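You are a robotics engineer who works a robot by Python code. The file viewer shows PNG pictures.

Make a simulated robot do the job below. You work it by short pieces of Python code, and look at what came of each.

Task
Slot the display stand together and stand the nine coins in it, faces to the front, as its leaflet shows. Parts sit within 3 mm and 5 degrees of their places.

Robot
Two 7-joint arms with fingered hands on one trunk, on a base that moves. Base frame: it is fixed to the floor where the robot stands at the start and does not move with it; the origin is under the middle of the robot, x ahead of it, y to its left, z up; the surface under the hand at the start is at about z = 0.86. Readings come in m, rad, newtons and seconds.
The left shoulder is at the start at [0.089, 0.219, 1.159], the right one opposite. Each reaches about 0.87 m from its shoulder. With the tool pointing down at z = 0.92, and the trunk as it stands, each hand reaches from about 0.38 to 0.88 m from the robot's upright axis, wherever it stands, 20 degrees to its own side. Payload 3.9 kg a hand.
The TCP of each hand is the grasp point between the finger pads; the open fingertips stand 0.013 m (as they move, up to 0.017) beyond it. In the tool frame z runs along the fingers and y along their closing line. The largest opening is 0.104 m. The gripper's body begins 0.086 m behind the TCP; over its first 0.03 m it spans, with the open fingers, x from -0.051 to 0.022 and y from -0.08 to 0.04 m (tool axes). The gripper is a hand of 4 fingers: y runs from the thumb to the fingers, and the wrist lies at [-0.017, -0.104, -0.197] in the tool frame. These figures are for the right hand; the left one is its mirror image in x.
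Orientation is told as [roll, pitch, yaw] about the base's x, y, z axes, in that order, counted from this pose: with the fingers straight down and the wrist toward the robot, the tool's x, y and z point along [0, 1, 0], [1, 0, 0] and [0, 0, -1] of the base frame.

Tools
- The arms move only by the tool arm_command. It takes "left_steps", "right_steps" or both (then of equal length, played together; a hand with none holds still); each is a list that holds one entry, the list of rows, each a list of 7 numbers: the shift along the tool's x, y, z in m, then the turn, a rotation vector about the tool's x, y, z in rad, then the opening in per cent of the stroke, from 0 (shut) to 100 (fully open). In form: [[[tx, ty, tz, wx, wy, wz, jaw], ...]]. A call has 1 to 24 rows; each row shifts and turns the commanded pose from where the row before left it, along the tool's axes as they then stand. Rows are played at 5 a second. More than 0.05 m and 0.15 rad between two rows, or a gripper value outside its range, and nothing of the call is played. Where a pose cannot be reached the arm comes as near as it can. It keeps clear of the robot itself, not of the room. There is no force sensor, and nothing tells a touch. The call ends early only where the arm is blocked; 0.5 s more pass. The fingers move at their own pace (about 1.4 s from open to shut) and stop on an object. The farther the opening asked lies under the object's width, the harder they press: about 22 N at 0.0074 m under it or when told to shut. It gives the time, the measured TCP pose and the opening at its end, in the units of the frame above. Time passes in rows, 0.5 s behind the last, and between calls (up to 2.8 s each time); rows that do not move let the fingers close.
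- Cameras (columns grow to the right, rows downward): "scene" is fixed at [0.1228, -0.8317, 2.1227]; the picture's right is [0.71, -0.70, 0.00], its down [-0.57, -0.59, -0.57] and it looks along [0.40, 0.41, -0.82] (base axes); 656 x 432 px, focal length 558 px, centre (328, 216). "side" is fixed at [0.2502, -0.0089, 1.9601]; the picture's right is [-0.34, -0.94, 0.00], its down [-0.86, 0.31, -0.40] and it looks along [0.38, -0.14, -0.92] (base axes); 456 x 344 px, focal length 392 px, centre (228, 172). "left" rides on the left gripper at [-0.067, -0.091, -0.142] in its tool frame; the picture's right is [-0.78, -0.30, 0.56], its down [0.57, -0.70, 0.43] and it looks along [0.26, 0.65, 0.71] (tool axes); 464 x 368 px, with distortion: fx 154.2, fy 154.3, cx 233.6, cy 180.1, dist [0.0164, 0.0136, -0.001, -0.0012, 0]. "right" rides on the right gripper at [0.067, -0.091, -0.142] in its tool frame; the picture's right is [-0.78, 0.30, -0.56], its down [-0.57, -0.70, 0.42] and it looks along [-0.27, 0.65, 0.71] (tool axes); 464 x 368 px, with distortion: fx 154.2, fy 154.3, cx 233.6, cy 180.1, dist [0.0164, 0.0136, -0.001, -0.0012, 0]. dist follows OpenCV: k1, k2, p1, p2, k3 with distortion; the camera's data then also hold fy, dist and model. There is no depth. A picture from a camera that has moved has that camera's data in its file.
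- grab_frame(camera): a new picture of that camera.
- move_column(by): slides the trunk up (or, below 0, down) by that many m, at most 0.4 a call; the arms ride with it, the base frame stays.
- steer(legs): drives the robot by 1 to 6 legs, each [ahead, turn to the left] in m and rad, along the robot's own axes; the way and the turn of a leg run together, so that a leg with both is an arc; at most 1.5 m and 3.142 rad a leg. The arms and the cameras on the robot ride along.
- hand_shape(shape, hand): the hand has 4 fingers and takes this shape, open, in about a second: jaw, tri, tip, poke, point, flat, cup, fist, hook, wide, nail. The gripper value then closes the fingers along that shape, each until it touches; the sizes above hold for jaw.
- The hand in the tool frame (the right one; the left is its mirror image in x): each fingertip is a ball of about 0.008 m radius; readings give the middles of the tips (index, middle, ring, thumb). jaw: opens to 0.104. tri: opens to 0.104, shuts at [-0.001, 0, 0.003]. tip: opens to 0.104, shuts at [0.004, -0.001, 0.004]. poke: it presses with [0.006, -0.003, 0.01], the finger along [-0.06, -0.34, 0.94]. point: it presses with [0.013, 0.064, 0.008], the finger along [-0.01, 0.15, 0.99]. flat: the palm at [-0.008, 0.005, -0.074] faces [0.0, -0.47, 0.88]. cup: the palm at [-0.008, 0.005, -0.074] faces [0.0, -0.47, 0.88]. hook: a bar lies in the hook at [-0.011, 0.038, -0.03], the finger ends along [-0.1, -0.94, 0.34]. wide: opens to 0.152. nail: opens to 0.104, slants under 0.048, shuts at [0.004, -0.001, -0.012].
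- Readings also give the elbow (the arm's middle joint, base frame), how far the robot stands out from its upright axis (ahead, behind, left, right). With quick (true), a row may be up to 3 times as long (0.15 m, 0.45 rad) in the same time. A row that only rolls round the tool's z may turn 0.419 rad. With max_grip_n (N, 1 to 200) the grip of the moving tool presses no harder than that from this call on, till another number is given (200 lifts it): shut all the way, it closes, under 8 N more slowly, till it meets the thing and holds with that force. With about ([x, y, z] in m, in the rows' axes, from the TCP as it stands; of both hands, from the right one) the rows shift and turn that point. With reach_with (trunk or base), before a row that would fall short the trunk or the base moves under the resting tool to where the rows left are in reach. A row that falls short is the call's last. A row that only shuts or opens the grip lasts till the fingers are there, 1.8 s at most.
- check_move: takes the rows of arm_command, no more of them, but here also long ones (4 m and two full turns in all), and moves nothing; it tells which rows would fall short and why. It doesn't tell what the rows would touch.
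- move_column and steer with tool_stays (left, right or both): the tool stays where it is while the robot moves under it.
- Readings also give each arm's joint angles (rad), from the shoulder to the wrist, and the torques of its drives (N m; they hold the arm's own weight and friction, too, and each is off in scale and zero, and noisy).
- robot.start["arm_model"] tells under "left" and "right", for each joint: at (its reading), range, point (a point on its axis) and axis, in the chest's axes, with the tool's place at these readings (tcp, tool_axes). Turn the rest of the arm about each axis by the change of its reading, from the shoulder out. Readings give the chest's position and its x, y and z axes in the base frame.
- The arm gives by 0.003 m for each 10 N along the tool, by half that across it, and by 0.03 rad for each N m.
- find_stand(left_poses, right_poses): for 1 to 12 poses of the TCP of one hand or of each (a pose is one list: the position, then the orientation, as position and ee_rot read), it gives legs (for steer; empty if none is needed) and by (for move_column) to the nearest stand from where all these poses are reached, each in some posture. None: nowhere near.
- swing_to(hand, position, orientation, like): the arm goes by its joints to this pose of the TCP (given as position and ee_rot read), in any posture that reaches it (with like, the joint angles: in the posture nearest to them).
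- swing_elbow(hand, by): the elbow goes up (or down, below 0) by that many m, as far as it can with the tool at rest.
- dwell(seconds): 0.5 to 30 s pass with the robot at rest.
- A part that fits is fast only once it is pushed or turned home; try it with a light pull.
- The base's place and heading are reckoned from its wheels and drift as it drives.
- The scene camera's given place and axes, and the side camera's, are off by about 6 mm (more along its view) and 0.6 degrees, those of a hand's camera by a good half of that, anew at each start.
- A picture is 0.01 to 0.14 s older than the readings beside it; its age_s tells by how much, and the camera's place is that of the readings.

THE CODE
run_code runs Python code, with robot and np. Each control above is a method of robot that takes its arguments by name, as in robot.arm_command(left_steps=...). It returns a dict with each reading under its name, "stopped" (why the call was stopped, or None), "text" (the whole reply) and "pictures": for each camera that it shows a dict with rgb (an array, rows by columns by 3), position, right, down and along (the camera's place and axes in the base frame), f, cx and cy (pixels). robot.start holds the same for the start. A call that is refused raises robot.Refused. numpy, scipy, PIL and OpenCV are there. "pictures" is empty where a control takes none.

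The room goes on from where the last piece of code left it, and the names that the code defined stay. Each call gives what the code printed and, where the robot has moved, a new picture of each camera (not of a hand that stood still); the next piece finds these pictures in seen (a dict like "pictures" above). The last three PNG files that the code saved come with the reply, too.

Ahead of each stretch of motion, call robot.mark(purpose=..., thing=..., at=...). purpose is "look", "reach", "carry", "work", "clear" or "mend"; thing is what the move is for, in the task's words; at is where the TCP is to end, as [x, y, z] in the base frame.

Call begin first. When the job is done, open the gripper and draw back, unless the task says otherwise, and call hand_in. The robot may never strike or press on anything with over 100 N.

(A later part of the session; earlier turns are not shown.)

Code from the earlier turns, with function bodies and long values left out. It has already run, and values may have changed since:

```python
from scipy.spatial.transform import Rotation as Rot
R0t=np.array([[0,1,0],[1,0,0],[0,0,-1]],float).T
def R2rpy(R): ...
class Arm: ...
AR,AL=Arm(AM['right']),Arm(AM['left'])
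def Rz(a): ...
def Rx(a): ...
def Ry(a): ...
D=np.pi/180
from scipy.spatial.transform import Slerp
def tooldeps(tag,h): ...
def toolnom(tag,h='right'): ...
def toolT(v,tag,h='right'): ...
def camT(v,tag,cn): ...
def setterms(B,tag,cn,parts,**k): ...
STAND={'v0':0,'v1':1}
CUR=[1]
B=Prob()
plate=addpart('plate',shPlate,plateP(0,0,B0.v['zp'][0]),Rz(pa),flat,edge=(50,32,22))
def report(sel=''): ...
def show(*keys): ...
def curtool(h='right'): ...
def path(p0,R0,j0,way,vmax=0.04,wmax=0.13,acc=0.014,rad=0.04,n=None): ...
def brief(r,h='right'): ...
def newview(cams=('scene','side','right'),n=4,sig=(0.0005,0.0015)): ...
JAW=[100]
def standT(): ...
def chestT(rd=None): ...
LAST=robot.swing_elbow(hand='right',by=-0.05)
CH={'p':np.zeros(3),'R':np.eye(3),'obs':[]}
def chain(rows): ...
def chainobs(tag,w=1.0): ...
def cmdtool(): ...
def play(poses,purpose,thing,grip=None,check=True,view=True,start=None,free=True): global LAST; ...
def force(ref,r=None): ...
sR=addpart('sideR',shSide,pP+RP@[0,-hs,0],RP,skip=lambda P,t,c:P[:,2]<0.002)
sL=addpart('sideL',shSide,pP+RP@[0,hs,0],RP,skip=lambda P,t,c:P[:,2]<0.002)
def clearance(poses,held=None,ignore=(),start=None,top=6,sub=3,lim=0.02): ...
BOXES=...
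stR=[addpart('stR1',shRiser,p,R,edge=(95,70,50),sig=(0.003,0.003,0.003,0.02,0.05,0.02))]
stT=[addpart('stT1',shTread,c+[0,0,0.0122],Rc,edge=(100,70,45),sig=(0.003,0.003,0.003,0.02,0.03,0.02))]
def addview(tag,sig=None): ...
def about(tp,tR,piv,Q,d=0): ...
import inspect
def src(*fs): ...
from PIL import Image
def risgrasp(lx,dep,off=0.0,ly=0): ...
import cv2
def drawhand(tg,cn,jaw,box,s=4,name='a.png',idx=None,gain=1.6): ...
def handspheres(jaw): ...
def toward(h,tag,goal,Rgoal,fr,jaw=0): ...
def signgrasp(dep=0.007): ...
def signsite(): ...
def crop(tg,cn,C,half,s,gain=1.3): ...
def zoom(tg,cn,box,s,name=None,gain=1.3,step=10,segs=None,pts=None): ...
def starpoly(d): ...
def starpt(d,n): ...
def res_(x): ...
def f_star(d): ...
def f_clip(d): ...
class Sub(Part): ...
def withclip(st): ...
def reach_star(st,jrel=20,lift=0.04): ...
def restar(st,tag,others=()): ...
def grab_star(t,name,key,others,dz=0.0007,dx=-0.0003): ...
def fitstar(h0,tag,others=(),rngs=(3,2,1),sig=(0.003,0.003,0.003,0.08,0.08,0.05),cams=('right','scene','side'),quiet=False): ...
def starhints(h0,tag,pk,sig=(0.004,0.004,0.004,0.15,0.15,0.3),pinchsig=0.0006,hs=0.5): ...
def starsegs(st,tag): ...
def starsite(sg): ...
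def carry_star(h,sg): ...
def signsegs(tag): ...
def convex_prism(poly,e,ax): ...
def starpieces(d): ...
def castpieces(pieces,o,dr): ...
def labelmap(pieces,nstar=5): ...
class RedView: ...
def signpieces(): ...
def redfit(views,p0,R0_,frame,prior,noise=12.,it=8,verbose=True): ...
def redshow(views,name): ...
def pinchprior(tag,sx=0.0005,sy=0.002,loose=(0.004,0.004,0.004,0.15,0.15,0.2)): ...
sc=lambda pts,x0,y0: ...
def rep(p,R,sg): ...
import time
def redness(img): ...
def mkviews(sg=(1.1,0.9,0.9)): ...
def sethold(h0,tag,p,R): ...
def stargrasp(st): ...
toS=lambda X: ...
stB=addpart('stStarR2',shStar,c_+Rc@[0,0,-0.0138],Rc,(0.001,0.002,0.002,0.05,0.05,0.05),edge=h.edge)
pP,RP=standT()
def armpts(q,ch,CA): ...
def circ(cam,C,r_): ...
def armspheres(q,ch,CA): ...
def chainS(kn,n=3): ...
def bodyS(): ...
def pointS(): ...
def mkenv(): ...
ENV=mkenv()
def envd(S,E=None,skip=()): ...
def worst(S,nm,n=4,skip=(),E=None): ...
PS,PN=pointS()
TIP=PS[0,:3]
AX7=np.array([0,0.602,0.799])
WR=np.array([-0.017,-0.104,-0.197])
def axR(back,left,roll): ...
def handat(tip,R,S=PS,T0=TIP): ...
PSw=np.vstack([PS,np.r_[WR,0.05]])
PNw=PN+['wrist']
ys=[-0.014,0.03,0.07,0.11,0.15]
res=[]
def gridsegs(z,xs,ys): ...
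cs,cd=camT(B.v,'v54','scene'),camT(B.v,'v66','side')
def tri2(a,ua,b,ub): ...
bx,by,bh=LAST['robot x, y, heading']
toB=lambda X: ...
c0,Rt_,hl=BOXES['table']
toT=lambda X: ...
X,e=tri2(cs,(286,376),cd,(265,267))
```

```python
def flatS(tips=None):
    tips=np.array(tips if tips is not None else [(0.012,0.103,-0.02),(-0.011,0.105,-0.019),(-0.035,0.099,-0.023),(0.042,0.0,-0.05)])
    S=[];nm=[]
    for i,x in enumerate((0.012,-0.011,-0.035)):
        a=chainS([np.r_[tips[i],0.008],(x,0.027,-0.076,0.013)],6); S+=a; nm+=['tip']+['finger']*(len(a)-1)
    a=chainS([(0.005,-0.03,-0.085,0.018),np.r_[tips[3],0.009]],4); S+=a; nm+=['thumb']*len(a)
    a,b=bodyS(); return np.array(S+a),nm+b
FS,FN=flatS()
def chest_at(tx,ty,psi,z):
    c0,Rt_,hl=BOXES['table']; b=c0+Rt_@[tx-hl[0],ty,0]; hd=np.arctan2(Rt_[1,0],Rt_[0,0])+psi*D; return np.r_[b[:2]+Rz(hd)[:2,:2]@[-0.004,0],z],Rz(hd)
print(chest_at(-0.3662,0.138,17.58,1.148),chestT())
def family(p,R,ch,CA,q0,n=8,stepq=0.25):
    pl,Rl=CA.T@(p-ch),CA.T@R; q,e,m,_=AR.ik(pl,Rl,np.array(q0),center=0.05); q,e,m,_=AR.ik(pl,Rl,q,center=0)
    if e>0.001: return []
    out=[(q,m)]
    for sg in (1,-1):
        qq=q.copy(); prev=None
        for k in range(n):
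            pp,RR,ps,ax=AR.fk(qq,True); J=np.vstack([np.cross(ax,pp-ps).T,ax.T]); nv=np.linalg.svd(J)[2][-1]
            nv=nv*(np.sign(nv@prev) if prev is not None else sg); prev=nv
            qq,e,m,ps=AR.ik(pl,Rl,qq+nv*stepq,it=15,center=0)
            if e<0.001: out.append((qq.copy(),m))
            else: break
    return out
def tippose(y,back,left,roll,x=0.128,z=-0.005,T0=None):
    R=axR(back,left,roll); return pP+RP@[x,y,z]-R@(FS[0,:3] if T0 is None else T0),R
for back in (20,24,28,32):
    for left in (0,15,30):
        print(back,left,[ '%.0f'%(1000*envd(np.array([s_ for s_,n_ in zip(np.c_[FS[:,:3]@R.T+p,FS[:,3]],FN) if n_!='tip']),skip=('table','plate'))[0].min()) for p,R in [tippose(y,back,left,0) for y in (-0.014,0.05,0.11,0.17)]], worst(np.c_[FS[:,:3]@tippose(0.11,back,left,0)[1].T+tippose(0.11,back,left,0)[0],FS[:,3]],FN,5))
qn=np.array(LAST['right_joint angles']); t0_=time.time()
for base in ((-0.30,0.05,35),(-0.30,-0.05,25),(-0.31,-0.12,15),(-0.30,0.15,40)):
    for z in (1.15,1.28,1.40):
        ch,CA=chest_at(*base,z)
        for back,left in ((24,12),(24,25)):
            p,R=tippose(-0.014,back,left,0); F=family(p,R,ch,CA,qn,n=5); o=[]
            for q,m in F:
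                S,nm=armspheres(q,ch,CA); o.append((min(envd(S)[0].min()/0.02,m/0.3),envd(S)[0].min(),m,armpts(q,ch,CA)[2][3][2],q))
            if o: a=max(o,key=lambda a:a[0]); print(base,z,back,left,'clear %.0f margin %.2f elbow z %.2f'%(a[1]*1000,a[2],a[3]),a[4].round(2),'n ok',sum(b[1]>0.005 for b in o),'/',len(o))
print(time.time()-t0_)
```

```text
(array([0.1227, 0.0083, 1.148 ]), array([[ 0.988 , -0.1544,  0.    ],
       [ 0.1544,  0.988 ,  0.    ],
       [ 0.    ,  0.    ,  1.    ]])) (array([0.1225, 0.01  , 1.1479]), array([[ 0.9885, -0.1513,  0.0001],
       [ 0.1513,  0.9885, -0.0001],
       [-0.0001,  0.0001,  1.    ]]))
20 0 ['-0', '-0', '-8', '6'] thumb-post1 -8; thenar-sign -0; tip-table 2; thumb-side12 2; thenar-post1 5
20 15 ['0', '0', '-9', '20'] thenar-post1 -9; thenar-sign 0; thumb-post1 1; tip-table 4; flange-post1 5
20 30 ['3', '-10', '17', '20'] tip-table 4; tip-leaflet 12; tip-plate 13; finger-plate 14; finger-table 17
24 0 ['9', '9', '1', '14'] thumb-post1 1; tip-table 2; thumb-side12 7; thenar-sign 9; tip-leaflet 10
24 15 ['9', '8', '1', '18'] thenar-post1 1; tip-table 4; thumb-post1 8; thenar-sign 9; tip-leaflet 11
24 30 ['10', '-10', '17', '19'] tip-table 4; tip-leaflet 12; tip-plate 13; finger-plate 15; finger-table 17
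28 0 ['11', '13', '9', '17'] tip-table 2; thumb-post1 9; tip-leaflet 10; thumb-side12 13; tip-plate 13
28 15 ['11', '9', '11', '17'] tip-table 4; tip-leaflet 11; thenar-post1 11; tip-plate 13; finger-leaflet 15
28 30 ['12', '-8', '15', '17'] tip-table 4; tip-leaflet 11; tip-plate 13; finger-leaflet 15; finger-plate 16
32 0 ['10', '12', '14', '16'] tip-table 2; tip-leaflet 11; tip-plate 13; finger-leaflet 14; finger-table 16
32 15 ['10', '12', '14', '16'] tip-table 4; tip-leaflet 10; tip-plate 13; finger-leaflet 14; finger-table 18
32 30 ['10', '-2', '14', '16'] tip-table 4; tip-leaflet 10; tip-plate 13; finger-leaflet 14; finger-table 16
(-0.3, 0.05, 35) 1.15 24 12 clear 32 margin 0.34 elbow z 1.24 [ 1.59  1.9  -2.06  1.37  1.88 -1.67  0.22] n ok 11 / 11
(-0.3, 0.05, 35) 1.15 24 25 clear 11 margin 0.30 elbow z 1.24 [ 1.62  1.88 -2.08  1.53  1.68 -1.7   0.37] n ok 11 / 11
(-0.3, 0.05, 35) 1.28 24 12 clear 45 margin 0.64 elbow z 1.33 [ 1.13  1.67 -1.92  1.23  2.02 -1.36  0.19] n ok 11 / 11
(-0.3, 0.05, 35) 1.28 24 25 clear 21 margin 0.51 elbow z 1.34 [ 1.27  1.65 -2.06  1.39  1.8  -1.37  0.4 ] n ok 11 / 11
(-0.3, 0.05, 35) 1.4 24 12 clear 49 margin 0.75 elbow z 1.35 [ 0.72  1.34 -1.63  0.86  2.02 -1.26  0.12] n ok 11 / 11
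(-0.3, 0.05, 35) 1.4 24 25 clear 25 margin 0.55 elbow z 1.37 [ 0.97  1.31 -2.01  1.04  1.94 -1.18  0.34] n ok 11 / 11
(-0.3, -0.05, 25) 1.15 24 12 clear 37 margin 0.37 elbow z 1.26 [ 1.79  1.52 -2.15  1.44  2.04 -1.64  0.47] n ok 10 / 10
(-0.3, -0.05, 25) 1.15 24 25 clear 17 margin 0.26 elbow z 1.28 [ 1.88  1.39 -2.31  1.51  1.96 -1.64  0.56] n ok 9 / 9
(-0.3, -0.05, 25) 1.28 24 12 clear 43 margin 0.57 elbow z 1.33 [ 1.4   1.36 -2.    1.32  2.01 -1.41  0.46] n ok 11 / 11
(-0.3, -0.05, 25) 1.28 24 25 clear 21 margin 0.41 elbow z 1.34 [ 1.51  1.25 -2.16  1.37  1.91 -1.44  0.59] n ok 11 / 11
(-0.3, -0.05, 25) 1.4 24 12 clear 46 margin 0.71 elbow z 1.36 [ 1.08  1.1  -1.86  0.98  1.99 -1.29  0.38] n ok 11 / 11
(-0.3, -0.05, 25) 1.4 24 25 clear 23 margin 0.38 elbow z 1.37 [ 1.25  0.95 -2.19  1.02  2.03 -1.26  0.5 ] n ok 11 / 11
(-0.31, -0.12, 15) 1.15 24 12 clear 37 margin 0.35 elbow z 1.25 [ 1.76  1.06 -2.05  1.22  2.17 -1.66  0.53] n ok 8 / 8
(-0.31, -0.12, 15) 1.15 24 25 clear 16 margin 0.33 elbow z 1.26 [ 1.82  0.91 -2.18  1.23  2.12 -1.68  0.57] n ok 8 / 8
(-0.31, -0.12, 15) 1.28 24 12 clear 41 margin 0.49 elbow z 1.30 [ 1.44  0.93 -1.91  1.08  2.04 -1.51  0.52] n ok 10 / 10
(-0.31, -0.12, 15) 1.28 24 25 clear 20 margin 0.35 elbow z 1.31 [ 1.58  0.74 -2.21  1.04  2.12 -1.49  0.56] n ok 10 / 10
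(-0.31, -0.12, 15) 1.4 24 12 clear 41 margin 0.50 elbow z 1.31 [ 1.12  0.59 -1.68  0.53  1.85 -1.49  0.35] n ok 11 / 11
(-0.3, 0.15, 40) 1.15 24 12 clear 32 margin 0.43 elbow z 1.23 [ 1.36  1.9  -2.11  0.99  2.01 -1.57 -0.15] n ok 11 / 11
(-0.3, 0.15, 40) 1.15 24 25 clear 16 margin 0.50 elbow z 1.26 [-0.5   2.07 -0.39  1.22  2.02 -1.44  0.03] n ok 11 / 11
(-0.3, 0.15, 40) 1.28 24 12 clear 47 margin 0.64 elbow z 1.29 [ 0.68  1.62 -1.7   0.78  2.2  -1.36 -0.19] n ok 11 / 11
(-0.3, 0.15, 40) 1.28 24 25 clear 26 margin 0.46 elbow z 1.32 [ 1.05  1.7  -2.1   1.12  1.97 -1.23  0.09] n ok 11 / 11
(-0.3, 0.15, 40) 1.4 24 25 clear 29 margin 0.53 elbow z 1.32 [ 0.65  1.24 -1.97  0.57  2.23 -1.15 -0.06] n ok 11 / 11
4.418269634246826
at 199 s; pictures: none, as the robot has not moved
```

```python
def arc(b,s_,th):
    x,y,ps=b; a=ps*D; k=th*D
    if abs(k)<1e-6: return (x+s_*np.cos(a),y+s_*np.sin(a),ps)
    return (x+s_/k*(np.sin(a+k)-np.sin(a)),y-s_/k*(np.cos(a+k)-np.cos(a)),ps+th)
b0=(-0.3662,0.138,17.58)
for legs in ([(0.07,22)],[(0.07,30)],[(0.06,12),(0,18)],[(0,-20),(0.065,0),(0,45)],[(0.0,-45),(0.075,0),(0,65)]):
    base=b0
    for l_ in legs: base=arc(base,*l_)
    print(legs,np.round(base,3))
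    for z in (1.15,1.25):
        ch,CA=chest_at(*base,z)
        for back,left,roll in ((30,8,0),(30,15,0),(30,15,15)):
            p,R=tippose(-0.016,back,left,roll); F=family(p,R,ch,CA,qn,n=6); o=[]
            for q,m in F:
                S,nm=armspheres(q,ch,CA); o.append((min(envd(S)[0].min()/0.02,m/0.3),envd(S)[0].min(),m,armpts(q,ch,CA)[2][3][2],q))
            if o: a=max(o,key=lambda a:a[0]); print('   ',z,back,left,roll,'clear %.0f margin %.2f elbow z %.2f'%(a[1]*1000,a[2],a[3]),a[4].round(2),'n ok',sum(b[1]>0.005 for b in o),'/',len(o))
```

```text
[(0.07, 22)] [-0.305  0.171 39.58 ]
    1.15 30 15 0 clear 15 margin 0.29 elbow z 1.17 [ 0.96  1.57 -1.87  0.45  2.09 -1.72 -0.4 ] n ok 8 / 13
[(0.07, 30)] [-0.308  0.175 47.58 ]
[(0.06, 12), (0, 18)] [-0.311  0.162 47.58 ]
[(0, -20), (0.065, 0), (0, 45)] [-0.301  0.135 42.58 ]
    1.15 30 8 0 clear 19 margin 0.28 elbow z 1.18 [ 1.04  1.62 -2.14  0.48  2.39 -1.73 -0.41] n ok 11 / 12
    1.15 30 15 0 clear 31 margin 0.37 elbow z 1.22 [ 1.31  1.8  -2.18  0.86  2.07 -1.64 -0.21] n ok 13 / 13
    1.15 30 15 15 clear 19 margin 0.28 elbow z 1.19 [ 0.69  1.71 -1.43  0.66  1.94 -1.73 -0.54] n ok 10 / 13
    1.25 30 15 0 clear 33 margin 0.48 elbow z 1.26 [ 0.68  1.61 -1.66  0.71  2.12 -1.52 -0.2 ] n ok 13 / 13
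[(0.0, -45), (0.075, 0), (0, 65)] [-0.3    0.103 37.58 ]
    1.15 30 8 0 clear 34 margin 0.29 elbow z 1.22 [ 1.37  1.72 -2.1   0.87  2.12 -1.72 -0.14] n ok 12 / 12
    1.15 30 15 0 clear 32 margin 0.31 elbow z 1.23 [ 1.42  1.79 -2.07  1.06  1.94 -1.7  -0.02] n ok 13 / 13
    1.15 30 15 15 clear 25 margin 0.33 elbow z 1.22 [ 1.4   1.69 -2.16  0.89  2.03 -1.68 -0.38] n ok 12 / 12
    1.25 30 8 0 clear 32 margin 0.44 elbow z 1.26 [ 0.97  1.52 -1.94  0.69  2.27 -1.57 -0.2 ] n ok 13 / 13
    1.25 30 15 0 clear 37 margin 0.51 elbow z 1.28 [ 1.1   1.59 -2.03  0.92  2.12 -1.49 -0.06] n ok 13 / 13
    1.25 30 15 15 clear 26 margin 0.39 elbow z 1.25 [ 0.72  1.54 -1.44  0.76  1.89 -1.62 -0.36] n ok 13 / 13
at 199 s; pictures: none, as the robot has not moved
```

```python
tp,tR=cmdtool()
way=[(tp+[0,0,0.058],tR,30),(np.array([0.55,-0.42,1.17]),tR,60)]
ps=[(tp+[0,0,0.008],tR,30)]; ps+=path(*ps[-1],way,vmax=0.045,acc=0.014,rad=[0.018,0]); print(len(ps))
clearance(ps,top=6,lim=0.019)
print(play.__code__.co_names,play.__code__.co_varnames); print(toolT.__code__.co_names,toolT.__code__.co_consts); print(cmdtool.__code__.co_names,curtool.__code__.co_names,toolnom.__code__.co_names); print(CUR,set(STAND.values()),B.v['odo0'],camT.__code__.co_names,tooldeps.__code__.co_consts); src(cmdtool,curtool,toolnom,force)
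```

```text
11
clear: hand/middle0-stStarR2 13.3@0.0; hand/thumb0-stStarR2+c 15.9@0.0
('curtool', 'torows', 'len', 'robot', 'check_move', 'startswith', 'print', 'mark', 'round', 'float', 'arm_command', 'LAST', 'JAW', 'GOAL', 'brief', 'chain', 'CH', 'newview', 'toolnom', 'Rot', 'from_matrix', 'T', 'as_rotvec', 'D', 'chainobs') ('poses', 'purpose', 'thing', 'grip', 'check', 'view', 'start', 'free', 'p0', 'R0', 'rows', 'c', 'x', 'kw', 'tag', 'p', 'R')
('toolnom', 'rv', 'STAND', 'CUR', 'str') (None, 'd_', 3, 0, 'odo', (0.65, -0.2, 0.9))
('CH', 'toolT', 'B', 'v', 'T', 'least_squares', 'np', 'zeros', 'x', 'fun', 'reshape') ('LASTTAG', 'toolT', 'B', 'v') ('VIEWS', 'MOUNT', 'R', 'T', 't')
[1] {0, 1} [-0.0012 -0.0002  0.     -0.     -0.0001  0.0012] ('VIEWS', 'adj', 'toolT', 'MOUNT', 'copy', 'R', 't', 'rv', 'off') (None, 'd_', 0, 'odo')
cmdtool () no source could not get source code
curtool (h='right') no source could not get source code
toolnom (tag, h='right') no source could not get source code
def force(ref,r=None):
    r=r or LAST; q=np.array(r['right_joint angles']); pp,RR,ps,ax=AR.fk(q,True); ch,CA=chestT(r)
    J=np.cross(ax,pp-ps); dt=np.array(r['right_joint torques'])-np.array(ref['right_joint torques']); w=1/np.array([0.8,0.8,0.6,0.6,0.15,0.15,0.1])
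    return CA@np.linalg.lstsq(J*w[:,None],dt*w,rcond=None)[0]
at 199 s; pictures: none, as the robot has not moved
```

```python
tag=play(ps,'clear','second star topper',start=(tp,tR))
import dis
for f in (toolT,tooldeps,chain,chainobs,cmdtool):
    print(f.__name__,' '.join(str(i.argrepr) if i.argrepr else i.opname.lower()[:8] for i in dis.get_instructions(f) if i.opname not in ('RESUME','PRECALL','PUSH_NULL','CACHE','COPY_FREE_VARS')))
print({k:(type(v),len(v) if hasattr(v,'__len__') else v) for k,v in CH.items()} if isinstance(CH,dict) else CH)
C=stB.local(B.v)[0]+[0,0,0.02]; ims=[]
for cn in ('scene','side'):
    uv=camT(B.v,tag,cn).proj(C).astype(int); box=(uv[0]-15,uv[1]-15,uv[0]+15,uv[1]+15)
    ims.append(np.vstack([zoom(tag,cn,box,14,gain=1.1),zoom(tag,cn,box,14,gain=1.1,segs=starsegs(stB,tag)+signsegs(tag))]))
Image.fromarray(np.hstack(ims)).save('b.png')
```

```text
NOT MOVED: right hand would fall short: row 10, 11 (row 10: joint 2 at its end (1 is at the shoulder); short by 0.009 m and 0.0 rad; another posture of the arm reaches the last pose; with reach_with the robot looks for a place from which the rows are in reach)
right fingertips at the last pose, as now bent (base frame): [[0.575, -0.417, 1.168], [0.57, -0.437, 1.169], [0.565, -0.457, 1.174], [0.527, -0.416, 1.164]]
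toolT toolnom + NULL tag, h call unpack_s p, R v 'd_' tag + h + binary_s x, p R, x None 3 binary_s @ + p, R rv + NULL x 3 None binary_s call @ R STAND tag binary_s CUR 0 binary_s bool(!=) to L1 v 'odo' str + NULL STAND tag binary_s call + binary_s o rv + NULL o 3 None binary_s call Q, Q p build_li (0.65, -0.2, 0.9) list_ext - @ build_li (0.65, -0.2, 0.9) list_ext + o None 3 binary_s + p, Q R @ R p, R build_tu return_v
tooldeps 'd_' tag + h + build_li STAND tag binary_s CUR 0 binary_s bool(!=) to L1 'odo' str + NULL STAND tag binary_s call + build_li + return_v build_li + return_v
chain rows get_iter to L2 r CH 'p' binary_s CH 'R' binary_s np array + NULL|self r None 3 binary_s call @ + CH 'p' store_su CH 'R' binary_s rv + NULL r 3 6 binary_s call @ CH 'R' store_su to L1 end_for pop_top None
chainobs CH 'obs' binary_s append + NULL|self CH 'p' binary_s copy + NULL|self call CH 'R' binary_s copy + NULL|self call tag, w build_tu call pop_top None
cmdtool M Q0 T obs CH 'obs' binary_s -14 None binary_s obs obs get_iter o swap build_li swap get_iter to L2 o toolT + NULL B v o 2 binary_s call list_app to L1 end_for pop_top swap o M M -1 binary_s 1 binary_s obs -1 binary_s 1 binary_s T @ Q0 M Q0 obs build_tu <code object T at 0x7f8628b14290, file "<string>", line 23> make_fun closure T M T obs build_tu <code object res at 0x55e0dc2f3130, file "<string>", line 24> make_fun closure res least_squares + NULL res np zeros + NULL|self 6 call 'soft_l1' 0.001 ('loss', 'x_scale') call_kw r T r x call unpack_s Q, t r fun reshape + NULL|self -1 6 call CH 'res' store_su Q CH 'p' binary_s @ t + Q CH 'R' binary_s @ build_tu return_v swap pop_top swap o reraise
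{'p': (<class 'numpy.ndarray'>, 3), 'R': (<class 'numpy.ndarray'>, 3), 'obs': (<class 'list'>, 73), 'res': (<class 'numpy.ndarray'>, 14)}
Traceback (most recent call last):
  File "code164", line 8, in <module>
    uv=camT(B.v,tag,cn).proj(C).astype(int); box=(uv[0]-15,uv[1]-15,uv[0]+15,uv[1]+15)
       ~~~~^^^^^^^^^^^^
KeyError: (None, 'scene')
at 199 s; pictures: scene, side
```

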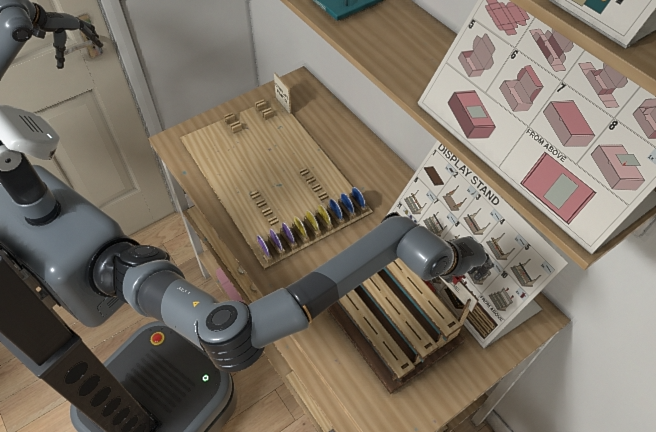

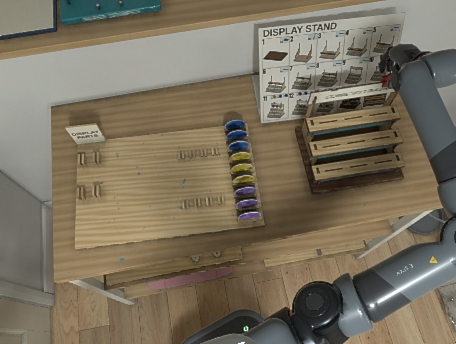

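```python
tag='v77'
tp,tR=cmdtool(); R1=RP@Ry(28*D)@R0t
way=[(tp+[0,0,0.058],tR,30),(np.array([0.62,-0.50,1.175]),Slerp([0,1],Rot.from_matrix([tR,R1]))(0.5).as_matrix(),45),(np.array([0.535,-0.385,1.135]),R1,60)]
ps=[(tp+[0,0,0.008],tR,30)]; ps+=path(*ps[-1],way,vmax=0.045,acc=0.014,rad=[0.018,0.06,0]); print(len(ps),R2rpy(R1)/D)
clearance(ps,top=6,lim=0.06)
tg_=play(ps,'clear','second star topper',start=(tp,tR))
if tg_:
    tag=tg_
    C=stB.local(B.v)[0]+[0,0,0.02]; ims=[]
    for cn in ('scene','side'):
        uv=camT(B.v,tag,cn).proj(C).astype(int); box=(uv[0]-15,uv[1]-15,uv[0]+15,uv[1]+15)
        ims.append(np.vstack([zoom(tag,cn,box,14,gain=1.1),zoom(tag,cn,box,14,gain=1.1,segs=starsegs(stB,tag)+signsegs(tag))]))
    Image.fromarray(np.hstack(ims)).save('b.png')
```

```text
12 [ 0.0397 28.0094 -9.7888]
clear: hand/middle0-stStarR2 13.3@0.0; hand/thumb0-stStarR2+c 15.9@0.0; hand/palme-stR1@v77 20.0@5.7; hand/palme-stR2@v77 20.3@2.0; hand/palme-sideL@v77 20.6@11.0; hand/thumb0-stS@v77 26.9@0.0
t 201.6 stopped None pos [0.5353, -0.3866, 1.1344] rpy [-0.1 28.2 -9.7] w 0.0606 
 q [1.194, 2.328, -0.899, 2.119, 2.105, -1.569, 0.541] elbow [0.1894, -0.4474, 1.2916] chest z 1.1474 
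 tau [4.45, 3.68, 8.74, -6.12, -1.09, 0.11, -0.07] 
 tips [[0.0109, 0.038, 0.0044], [-0.0113, 0.0393, 0.0041], [-0.0324, 0.0384, -0.0005], [-0.0004, -0.039, 0.003]]
["right joints allow a turn about the tool's z of: [0.873, -1.571]"]
v78 12 rows; off goal mm [ 0.36 -1.16  0.39] deg [ 0.2   0.14 -0.09]
at 202 s; pictures: scene, right, side, b.png
```

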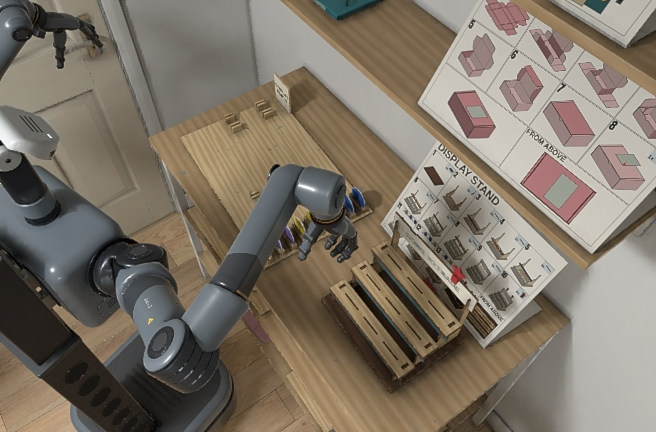

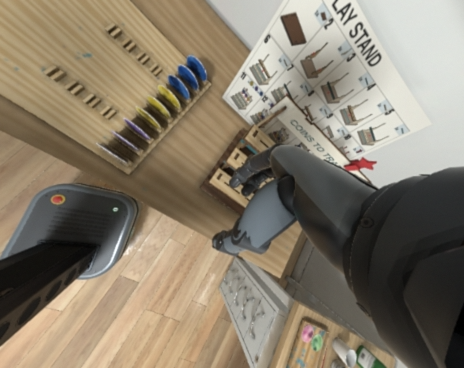

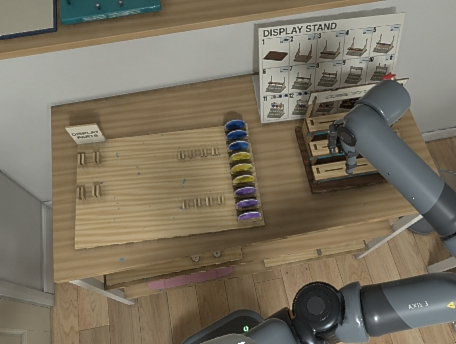

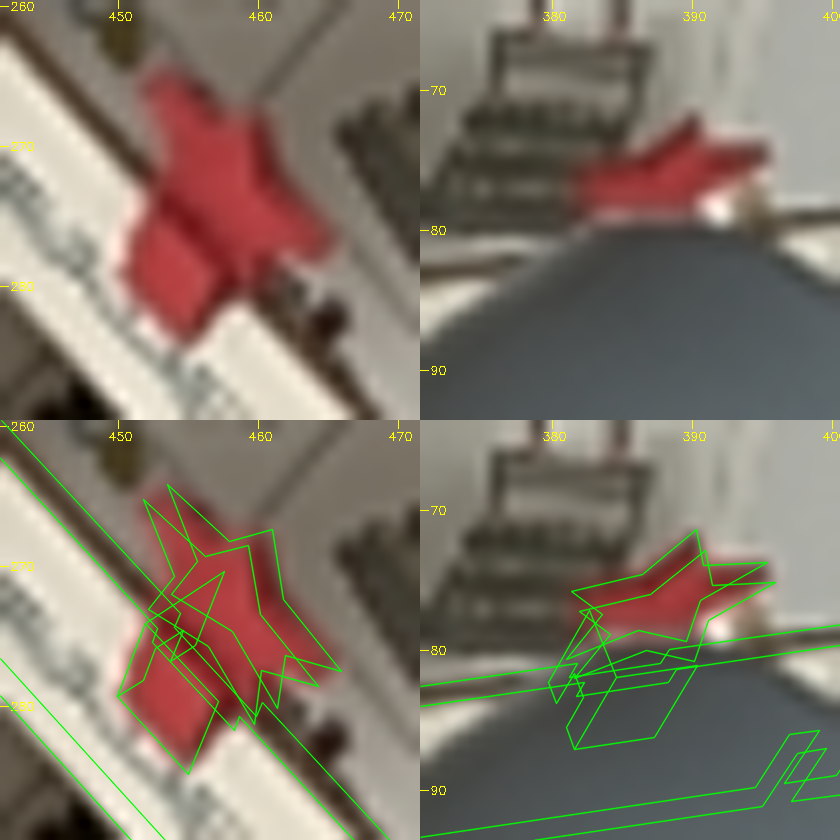

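```python
legs=[(0.02,-52),(0.045,0),(0.02,70)]
base=b0; tr=[base]
for l_ in legs:
    for f_ in (0.25,0.5,0.75,1): tr.append(arc(base,l_[0]*f_,l_[1]*f_))
    base=tr[-1]
print(np.round(base,3))
AL=Arm(robot.start['arm_model']['left']); ch0,CA0=chestT()
pp,RR,psl,axl=AL.fk(np.array(LAST['left_joint angles']),True)
SLc=np.array([np.r_[psl[5],0.1],np.r_[pp,0.075],np.r_[(pp+psl[5])/2,0.07],np.r_[psl[3],0.06]])
S,nm=armspheres(LAST['right_joint angles'],ch0,CA0); tp,tR=curtool(); Sh,nh=handspheres(60); S=np.vstack([S,np.c_[Sh[:40,:3]@tR.T+tp,Sh[:40,3]]]); nm=nm+nh[:40]
SRc=np.c_[(S[:,:3]-ch0)@CA0,S[:,3]]
for b in tr:
    ch,CA=chest_at(*b,1.147); A=np.c_[SLc[:,:3]@CA.T+ch,SLc[:,3]]; Bq=np.c_[SRc[:,:3]@CA.T+ch,SRc[:,3]]
    print(np.round(b,3),'left: min clear %.3f ymax %.2f'%(envd(A)[0].min(),(A[:,1]+A[:,3]).max()),' right: %.3f ymin %.2f'%(envd(Bq)[0].min(),(Bq[:,1]-Bq[:,3]).min()))
for z in (1.15,1.22):
    ch,CA=chest_at(*base,z)
    for y,zz,back,left in ((-0.016,-0.005,30,10),(0.17,-0.005,30,10),(0.215,0.02,30,10)):
        p,R=tippose(y,back,left,0,z=zz); F=family(p,R,ch,CA,LAST['right_joint angles'],n=6); o=[(envd(armspheres(q,ch,CA)[0])[0].min(),m,armpts(q,ch,CA)[2][3][2],q) for q,m in F]
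        a=max(o,key=lambda a:a[1]); print(z,y,'clear %.0f margin %.2f elbow z %.2f'%(a[0]*1000,a[1],a[2]),a[3].round(2),'min clear %.0f'%(1000*min(b[0] for b in o)))
```

```text
[-0.291  0.11  35.58 ]
[-0.366  0.138 17.58 ] left: min clear 0.237 ymax 0.60  right: 0.155 ymin -0.50
[-0.361  0.139  4.58 ] left: min clear 0.214 ymax 0.57  right: 0.203 ymin -0.54
[-0.356  0.139 -8.42 ] left: min clear 0.187 ymax 0.52  right: 0.249 ymin -0.60
[ -0.351   0.138 -21.42 ] left: min clear 0.112 ymax 0.45  right: 0.293 ymin -0.64
[ -0.347   0.135 -34.42 ] left: min clear 0.054 ymax 0.36  right: 0.378 ymin -0.65
[ -0.338   0.129 -34.42 ] left: min clear 0.045 ymax 0.36  right: 0.371 ymin -0.65
[ -0.329   0.122 -34.42 ] left: min clear 0.036 ymax 0.35  right: 0.364 ymin -0.66
[ -0.319   0.116 -34.42 ] left: min clear 0.026 ymax 0.34  right: 0.357 ymin -0.67
[ -0.31   0.11 -34.42] left: min clear 0.017 ymax 0.33  right: 0.350 ymin -0.68
[ -0.305   0.108 -16.92 ] left: min clear 0.091 ymax 0.44  right: 0.255 ymin -0.67
[-0.301  0.107  0.58 ] left: min clear 0.192 ymax 0.52  right: 0.186 ymin -0.60
[-0.296  0.108 18.08 ] left: min clear 0.221 ymax 0.57  right: 0.090 ymin -0.54
[-0.291  0.11  35.58 ] left: min clear 0.289 ymax 0.63  right: 0.032 ymin -0.49
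1.15 -0.016 clear 35 margin 0.30 elbow z 1.23 [ 1.45  1.74 -2.13  0.97  2.04 -1.71 -0.09] min clear 14
1.15 0.17 clear 34 margin 0.27 elbow z 1.25 [ 1.75  1.74 -2.16  1.44  2.06 -1.74  0.43] min clear 32
1.15 0.215 clear 46 margin 0.24 elbow z 1.27 [ 1.92  1.69 -2.26  1.47  2.12 -1.77  0.53] min clear 46
1.22 -0.016 clear 35 margin 0.44 elbow z 1.27 [ 1.19  1.62 -2.06  0.88  2.17 -1.57 -0.12] min clear 12
1.22 0.17 clear 34 margin 0.44 elbow z 1.30 [ 1.55  1.64 -2.13  1.39  2.11 -1.57  0.4 ] min clear 32
1.22 0.215 clear 47 margin 0.38 elbow z 1.32 [ 1.69  1.61 -2.19  1.44  2.14 -1.61  0.5 ] min clear 45
at 202 s; pictures: none, as the robot has not moved
```

```python
NOW=[1]
_addview=addview
def addview(tag,sig=None):
    STAND.setdefault(tag,NOW[0]); _addview(tag,sig)
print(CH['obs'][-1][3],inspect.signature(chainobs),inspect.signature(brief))
def drive(legs,purpose,thing,at):
    global LAST
    robot.mark(purpose=purpose,thing=thing,at=[round(float(a),3) for a in at])
    LAST=robot.steer(legs=[[float(a),float(b*D)] for a,b in legs]); print(LAST['stopped'],LAST['time'],LAST['robot x, y, heading'],LAST['chest position'])
    NOW[0]+=1; B.add('odo%d'%NOW[0],np.zeros(6),[0.006,0.006,0.0005,0.001,0.001,0.01])
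legs=[(0.0,-45),(0.07,0),(0.0,63)]; base=b0
for l_ in legs: base=arc(base,*l_)
ch,CA=chest_at(*base,1.147); at=ch+CA@(CA0.T@(curtool()[0]-ch0)); print(base,at)
drive(legs,'mend','fallen star topper',at)
tag=newview(); print(tag,STAND[tag],LAST['right_position'],np.array(LAST['right_ee_rot'])/D)
CH['obs']=[]; chainobs(tag,1.0)
```

```text
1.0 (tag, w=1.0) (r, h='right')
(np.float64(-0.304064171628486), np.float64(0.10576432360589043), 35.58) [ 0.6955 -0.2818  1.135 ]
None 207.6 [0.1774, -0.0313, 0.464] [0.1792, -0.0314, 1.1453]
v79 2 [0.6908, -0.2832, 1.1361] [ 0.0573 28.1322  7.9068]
at 208 s; pictures: scene, right, left, side
```

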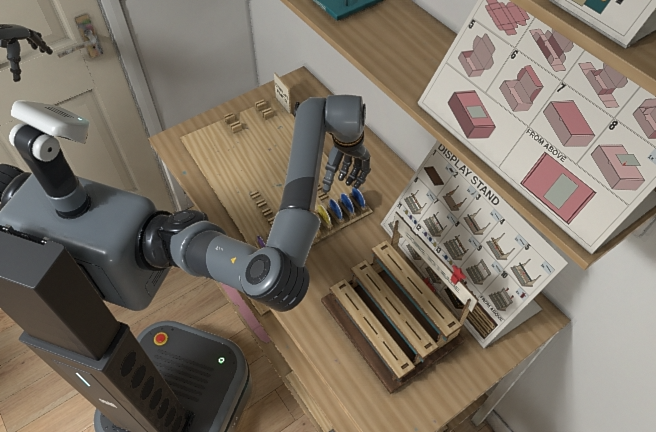

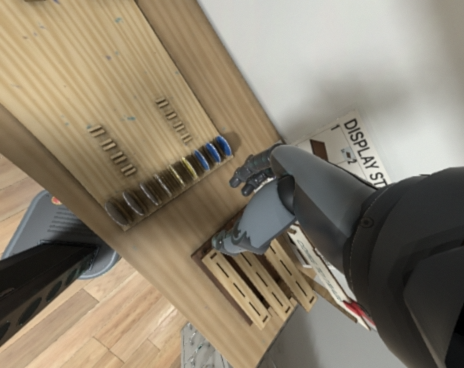

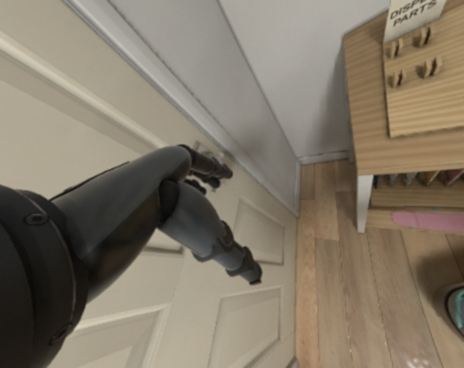

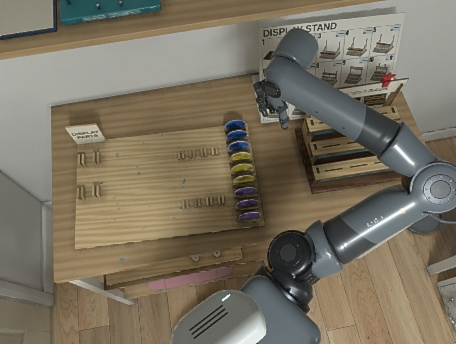

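```python
PA=[sL,sR]+stT+stR+[plate]
for rng in (5,3,2,1):
    setterms(B,tag,'right',PA,rng=rng,step=4); B.solve(free=['odo2','d_'+tag+'right'])
show('odo2','d_'+tag+'right'); report(tag+'|')
robot.mark(purpose='mend',thing='fallen star topper',at=[round(float(a),3) for a in curtool()[0]])
LAST=robot.hand_shape(shape='flat',hand='right'); print(LAST['right_fingertips'],LAST['right_width'],LAST['right_position'],JAW)
tag=newview(); chainobs(tag,1.0)
FS,FN=flatS(LAST['right_fingertips'])
tp,tR=toolT(B.v,tag); ims=[]
for cn,hw,s_ in (('scene',55,6),('side',45,7)):
    cam=camT(B.v,tag,cn); uv=cam.proj(tp+tR@[0,0.01,-0.08]).astype(int); box=(uv[0]-hw,max(0,uv[1]-hw),uv[0]+hw,max(0,uv[1]-hw)+2*hw)
    ims.append(np.vstack([cv2.resize(zoom(tag,cn,box,s_,gain=1.6,step=50,segs=sg),(560,560)) for sg in (None,[circ(cam,tp+tR@q[:3],q[3]) for q in FS[::2]])]))
Image.fromarray(np.hstack(ims)).save('a.png')
```

```text
odo2 [ 1.57  0.47  0.15 -0.   -0.32  0.85] sd [0.87 0.85 0.43 0.88 0.9  1.85]
d_v79right [ 0.01 -0.16 -0.36 -1.01  0.02 -0.03] sd [0.79 0.74 0.57 1.09 1.24 1.64]
('v79', 'right') sideL@v77:3/1.0 sideR@v77:30/0.9 stT1@v77:17/0.8 stT2@v77:13/1.0 stT3@v77:12/0.6 stR1@v77:1/0.3 stS@v77:23/0.5
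[[0.0162, 0.091, -0.0185], [-0.0113, 0.0991, -0.0133], [-0.038, 0.0938, -0.0202], [0.0464, 0.0533, -0.0449]] 0.0961 [0.6907, -0.2834, 1.1363] [60.0]
at 208 s; pictures: scene, right, side, a.png
```

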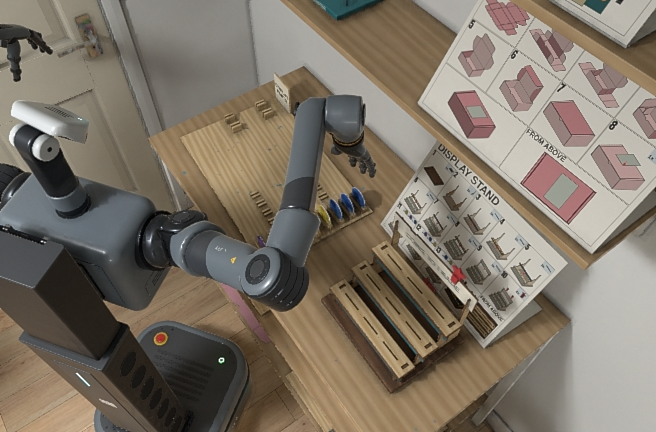

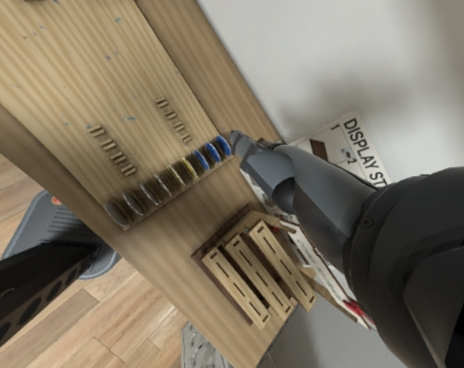

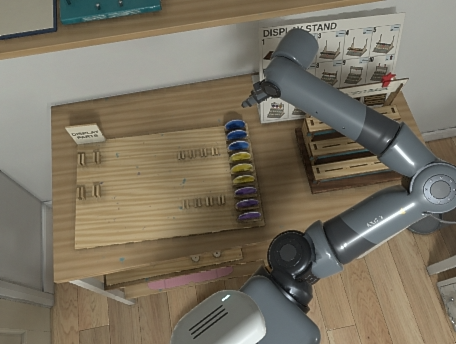

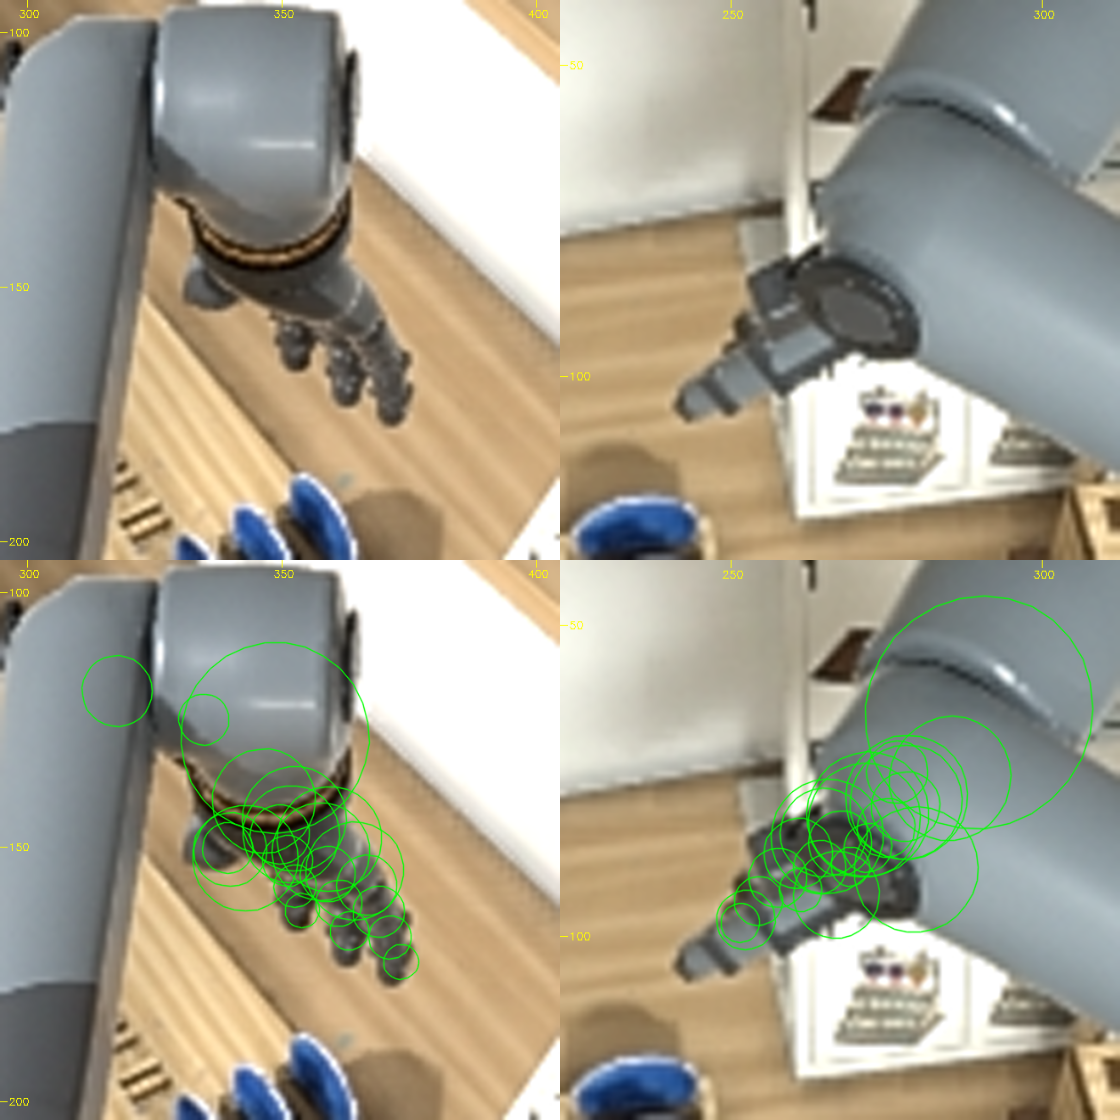

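```python
r_=robot.grab_frame(camera='side'); print([k for k in r_.keys()]); print(r_.get('right_fingertips'),r_.get('right_width'),r_.get('time')); print(r_['text'][:1500])
```

```text
['stopped', 'text', 'taken', 'pictures']
None None None
taken
at 208 s; pictures: none, as the robot has not moved
```

```python
LAST=robot.dwell(seconds=0.5); print(LAST['right_fingertips'],LAST['right_width'],LAST['right_position'])
tag=newview(); chainobs(tag,1.0)
FS,FN=flatS(LAST['right_fingertips'])
tp,tR=toolT(B.v,tag); ims=[]
for cn,hw,s_ in (('scene',55,6),('side',45,7),('right',90,3)):
    cam=camT(B.v,tag,cn); uv=cam.proj(tp+tR@[0,0.01,-0.08]).astype(int); box=(uv[0]-hw,max(0,uv[1]-hw),uv[0]+hw,max(0,uv[1]-hw)+2*hw)
    ims.append(np.vstack([cv2.resize(zoom(tag,cn,box,s_,gain=1.6,step=50,segs=sg),(480,480)) for sg in (None,[circ(cam,tp+tR@q[:3],q[3]) for q in FS[:26]])]))
Image.fromarray(np.hstack(ims)).save('a.png')
```

```text
[[0.0167, 0.0946, -0.0247], [-0.0117, 0.1063, -0.0199], [-0.0393, 0.0969, -0.0235], [0.0424, 0.056, -0.0473]] 0.0 [0.6906, -0.2833, 1.1362]
at 209 s; pictures: scene, right, side, a.png
```

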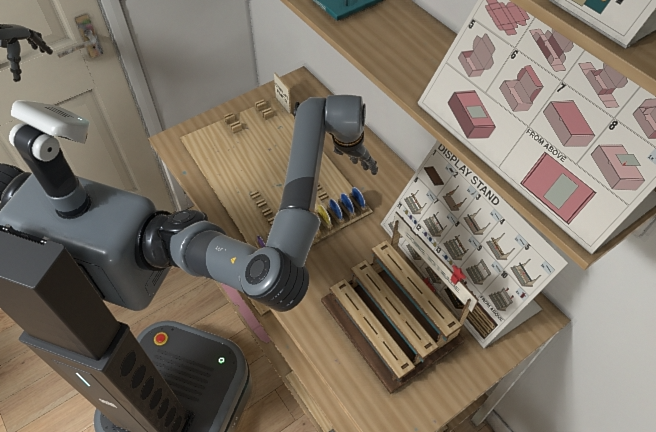

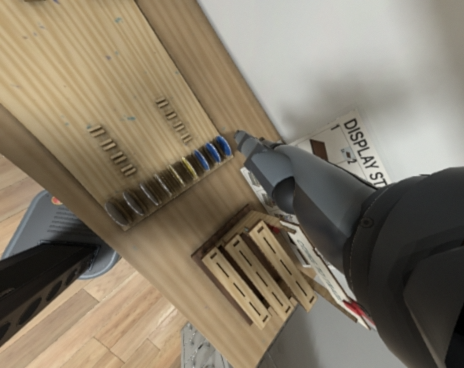

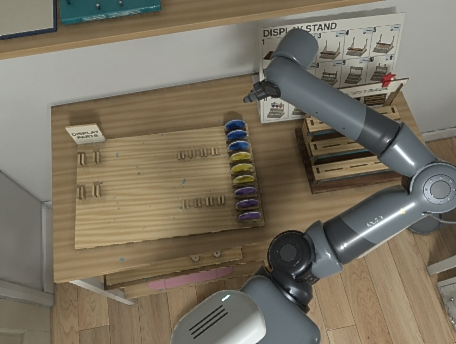

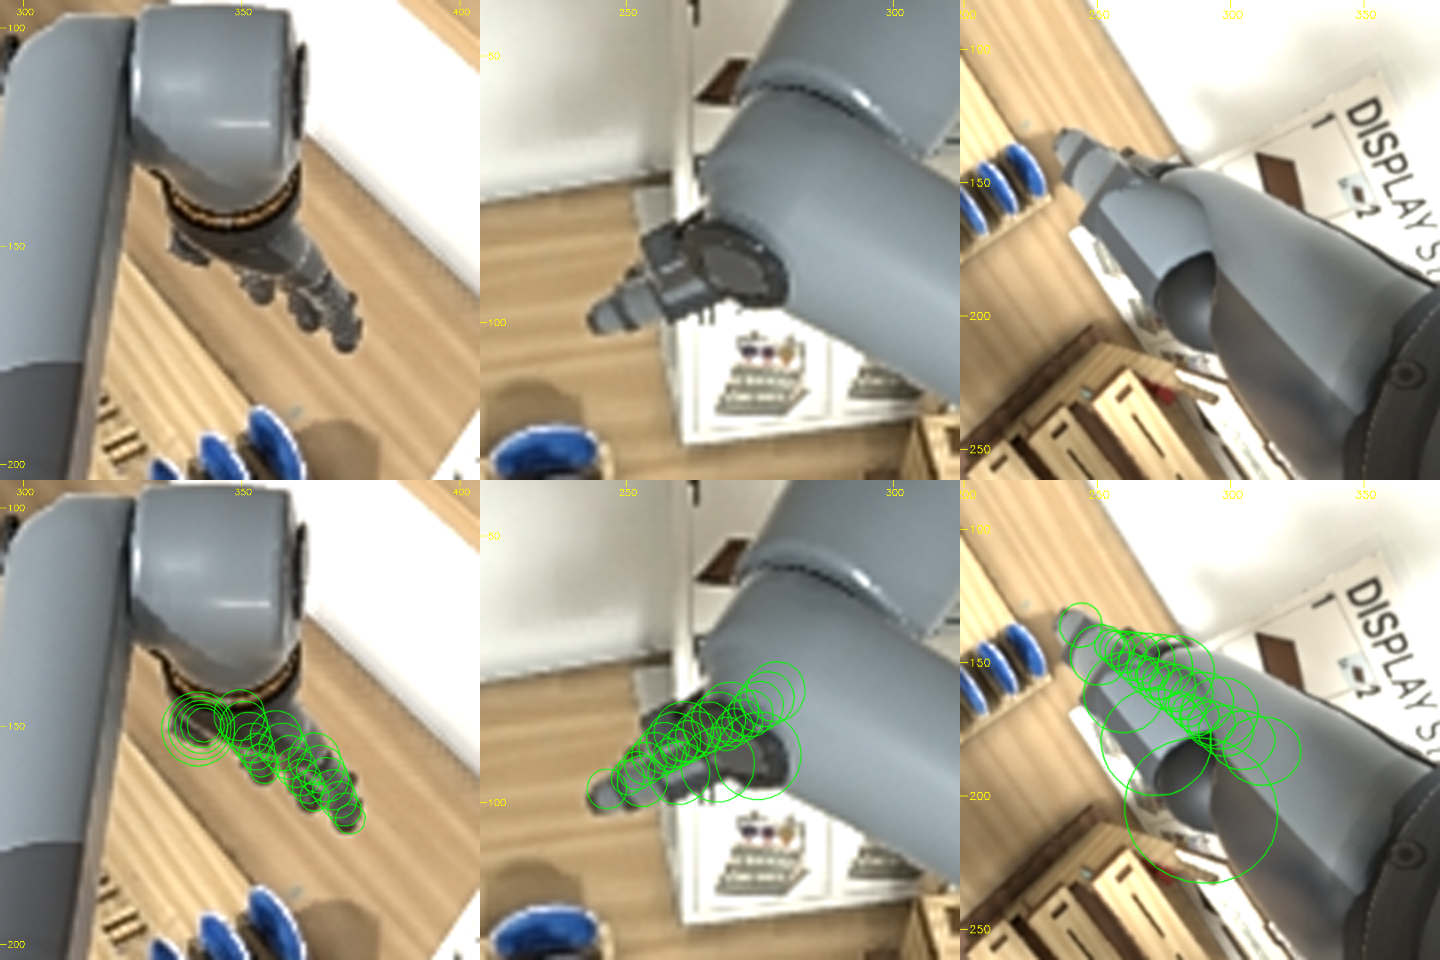

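```python
def fullcheck(poses,HS_,HN_,q0=None,skip=(),E=None,every=1,n=4,center=0.02,quiet=False):
    ch,CA=chestT(); q=np.array(LAST['right_joint angles'] if q0 is None else q0); allw={}
    for i,(p,R,*_) in enumerate(poses):
        q,e,m,_=AR.ik(CA.T@(p-ch),CA.T@R,q,center=center,it=30); q,e,m,_=AR.ik(CA.T@(p-ch),CA.T@R,q,center=0,it=20)
        Sa,na=armspheres(q,ch,CA); S=np.vstack([np.c_[HS_[:,:3]@R.T+p,HS_[:,3]],Sa]); nm=list(HN_)+na
        if i%every==0 and not quiet: print(i,'e %.3f m %.2f'%(e,m),q.round(2),worst(S,nm,n,skip,E))
    return q
def flatS(tips):
    tips=np.array(tips); S=[];nm=[]
    for i,x in enumerate((0.012,-0.011,-0.035)):
        a=chainS([np.r_[tips[i],0.008],(x,0.027,-0.074,0.013)],6); S+=a; nm+=['tip%d'%i]+['finger']*(len(a)-1)
    a=chainS([(0.008,-0.022,-0.09,0.018),(0.028,0.015,-0.064,0.014),np.r_[tips[3],0.009]],3); S+=a; nm+=['thumb']*len(a)
    a,b=bodyS(); return np.array(S+a),nm+b
FS,FN=flatS(LAST['right_fingertips'])
for back in (27,30,33):
  for left in (12,18):
    for roll in (-10,0,10):
        o=[]
        for z_,x_ in ((-0.0035,0.129),(0.022,0.137)):
            m=[]
            for y in np.arange(-0.016,0.21,0.015):
                p,R=tippose(y,back,left,roll,x=x_,z=z_); S=np.c_[FS[:,:3]@R.T+p,FS[:,3]]; dd,ks=envd(S,skip=('table',)); i,j=np.unravel_index(dd.argmin(),dd.shape); m.append((dd.min(),FN[j]+'-'+ks[i],y))
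            a=min(m); o.append('%.0f %s @%.2f'%(a[0]*1000,a[1],a[2]))
        p,R=tippose(0,back,left,roll,x=0.129,z=-0.0035); print(back,left,roll,o,'tips',(toS(np.array(LAST['right_fingertips'])[1:3]@R.T+p)*1000).round(0).tolist())
```

```text
27 12 -10 ['5 tip1-leaflet @-0.02', '11 tip1-leaflet @-0.02'] tips [[128.0, -31.0, -8.0], [125.0, -55.0, 9.0]]
27 12 0 ['0 tip1-leaflet @-0.02', '6 tip1-leaflet @-0.02'] tips [[133.0, -30.0, -11.0], [134.0, -55.0, 4.0]]
27 12 10 ['-4 tip1-leaflet @-0.02', '1 tip1-leaflet @-0.02'] tips [[137.0, -29.0, -13.0], [143.0, -54.0, -0.0]]
27 18 -10 ['4 thenar-post1 @0.09', '11 tip1-leaflet @-0.02'] tips [[130.0, -31.0, -5.0], [128.0, -53.0, 14.0]]
27 18 0 ['1 tip1-leaflet @-0.02', '6 tip1-leaflet @-0.02'] tips [[134.0, -30.0, -8.0], [137.0, -54.0, 9.0]]
27 18 10 ['-4 tip1-leaflet @-0.02', '2 tip1-leaflet @-0.02'] tips [[138.0, -29.0, -10.0], [145.0, -53.0, 5.0]]
30 12 -10 ['6 tip1-leaflet @-0.02', '12 tip1-leaflet @-0.02'] tips [[128.0, -31.0, -8.0], [126.0, -55.0, 9.0]]
30 12 0 ['1 tip1-leaflet @-0.02', '7 tip1-leaflet @-0.02'] tips [[132.0, -30.0, -11.0], [135.0, -55.0, 4.0]]
30 12 10 ['-4 tip2-leaflet @-0.02', '1 tip2-leaflet @-0.02'] tips [[136.0, -29.0, -14.0], [143.0, -54.0, -1.0]]
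30 18 -10 ['6 tip1-leaflet @-0.02', '12 tip1-leaflet @-0.02'] tips [[130.0, -31.0, -5.0], [129.0, -53.0, 14.0]]
30 18 0 ['1 tip1-leaflet @-0.02', '7 tip1-leaflet @-0.02'] tips [[134.0, -30.0, -8.0], [138.0, -54.0, 9.0]]
30 18 10 ['-4 tip2-leaflet @-0.02', '1 tip2-leaflet @-0.02'] tips [[138.0, -29.0, -11.0], [146.0, -53.0, 4.0]]
33 12 -10 ['6 tip1-leaflet @-0.02', '12 tip1-leaflet @-0.02'] tips [[128.0, -31.0, -8.0], [127.0, -55.0, 9.0]]
33 12 0 ['1 tip1-leaflet @-0.02', '7 tip1-leaflet @-0.02'] tips [[132.0, -30.0, -11.0], [135.0, -55.0, 4.0]]
33 12 10 ['-5 tip2-leaflet @-0.02', '1 tip2-leaflet @-0.02'] tips [[136.0, -29.0, -14.0], [143.0, -54.0, -2.0]]
33 18 -10 ['6 tip1-leaflet @-0.02', '12 tip1-leaflet @-0.02'] tips [[129.0, -31.0, -5.0], [130.0, -53.0, 14.0]]
33 18 0 ['1 tip1-leaflet @-0.02', '7 tip1-leaflet @-0.02'] tips [[134.0, -30.0, -8.0], [138.0, -54.0, 9.0]]
33 18 10 ['-5 tip2-leaflet @-0.02', '1 tip2-leaflet @-0.02'] tips [[137.0, -29.0, -11.0], [146.0, -53.0, 3.0]]
at 209 s; pictures: none, as the robot has not moved
```

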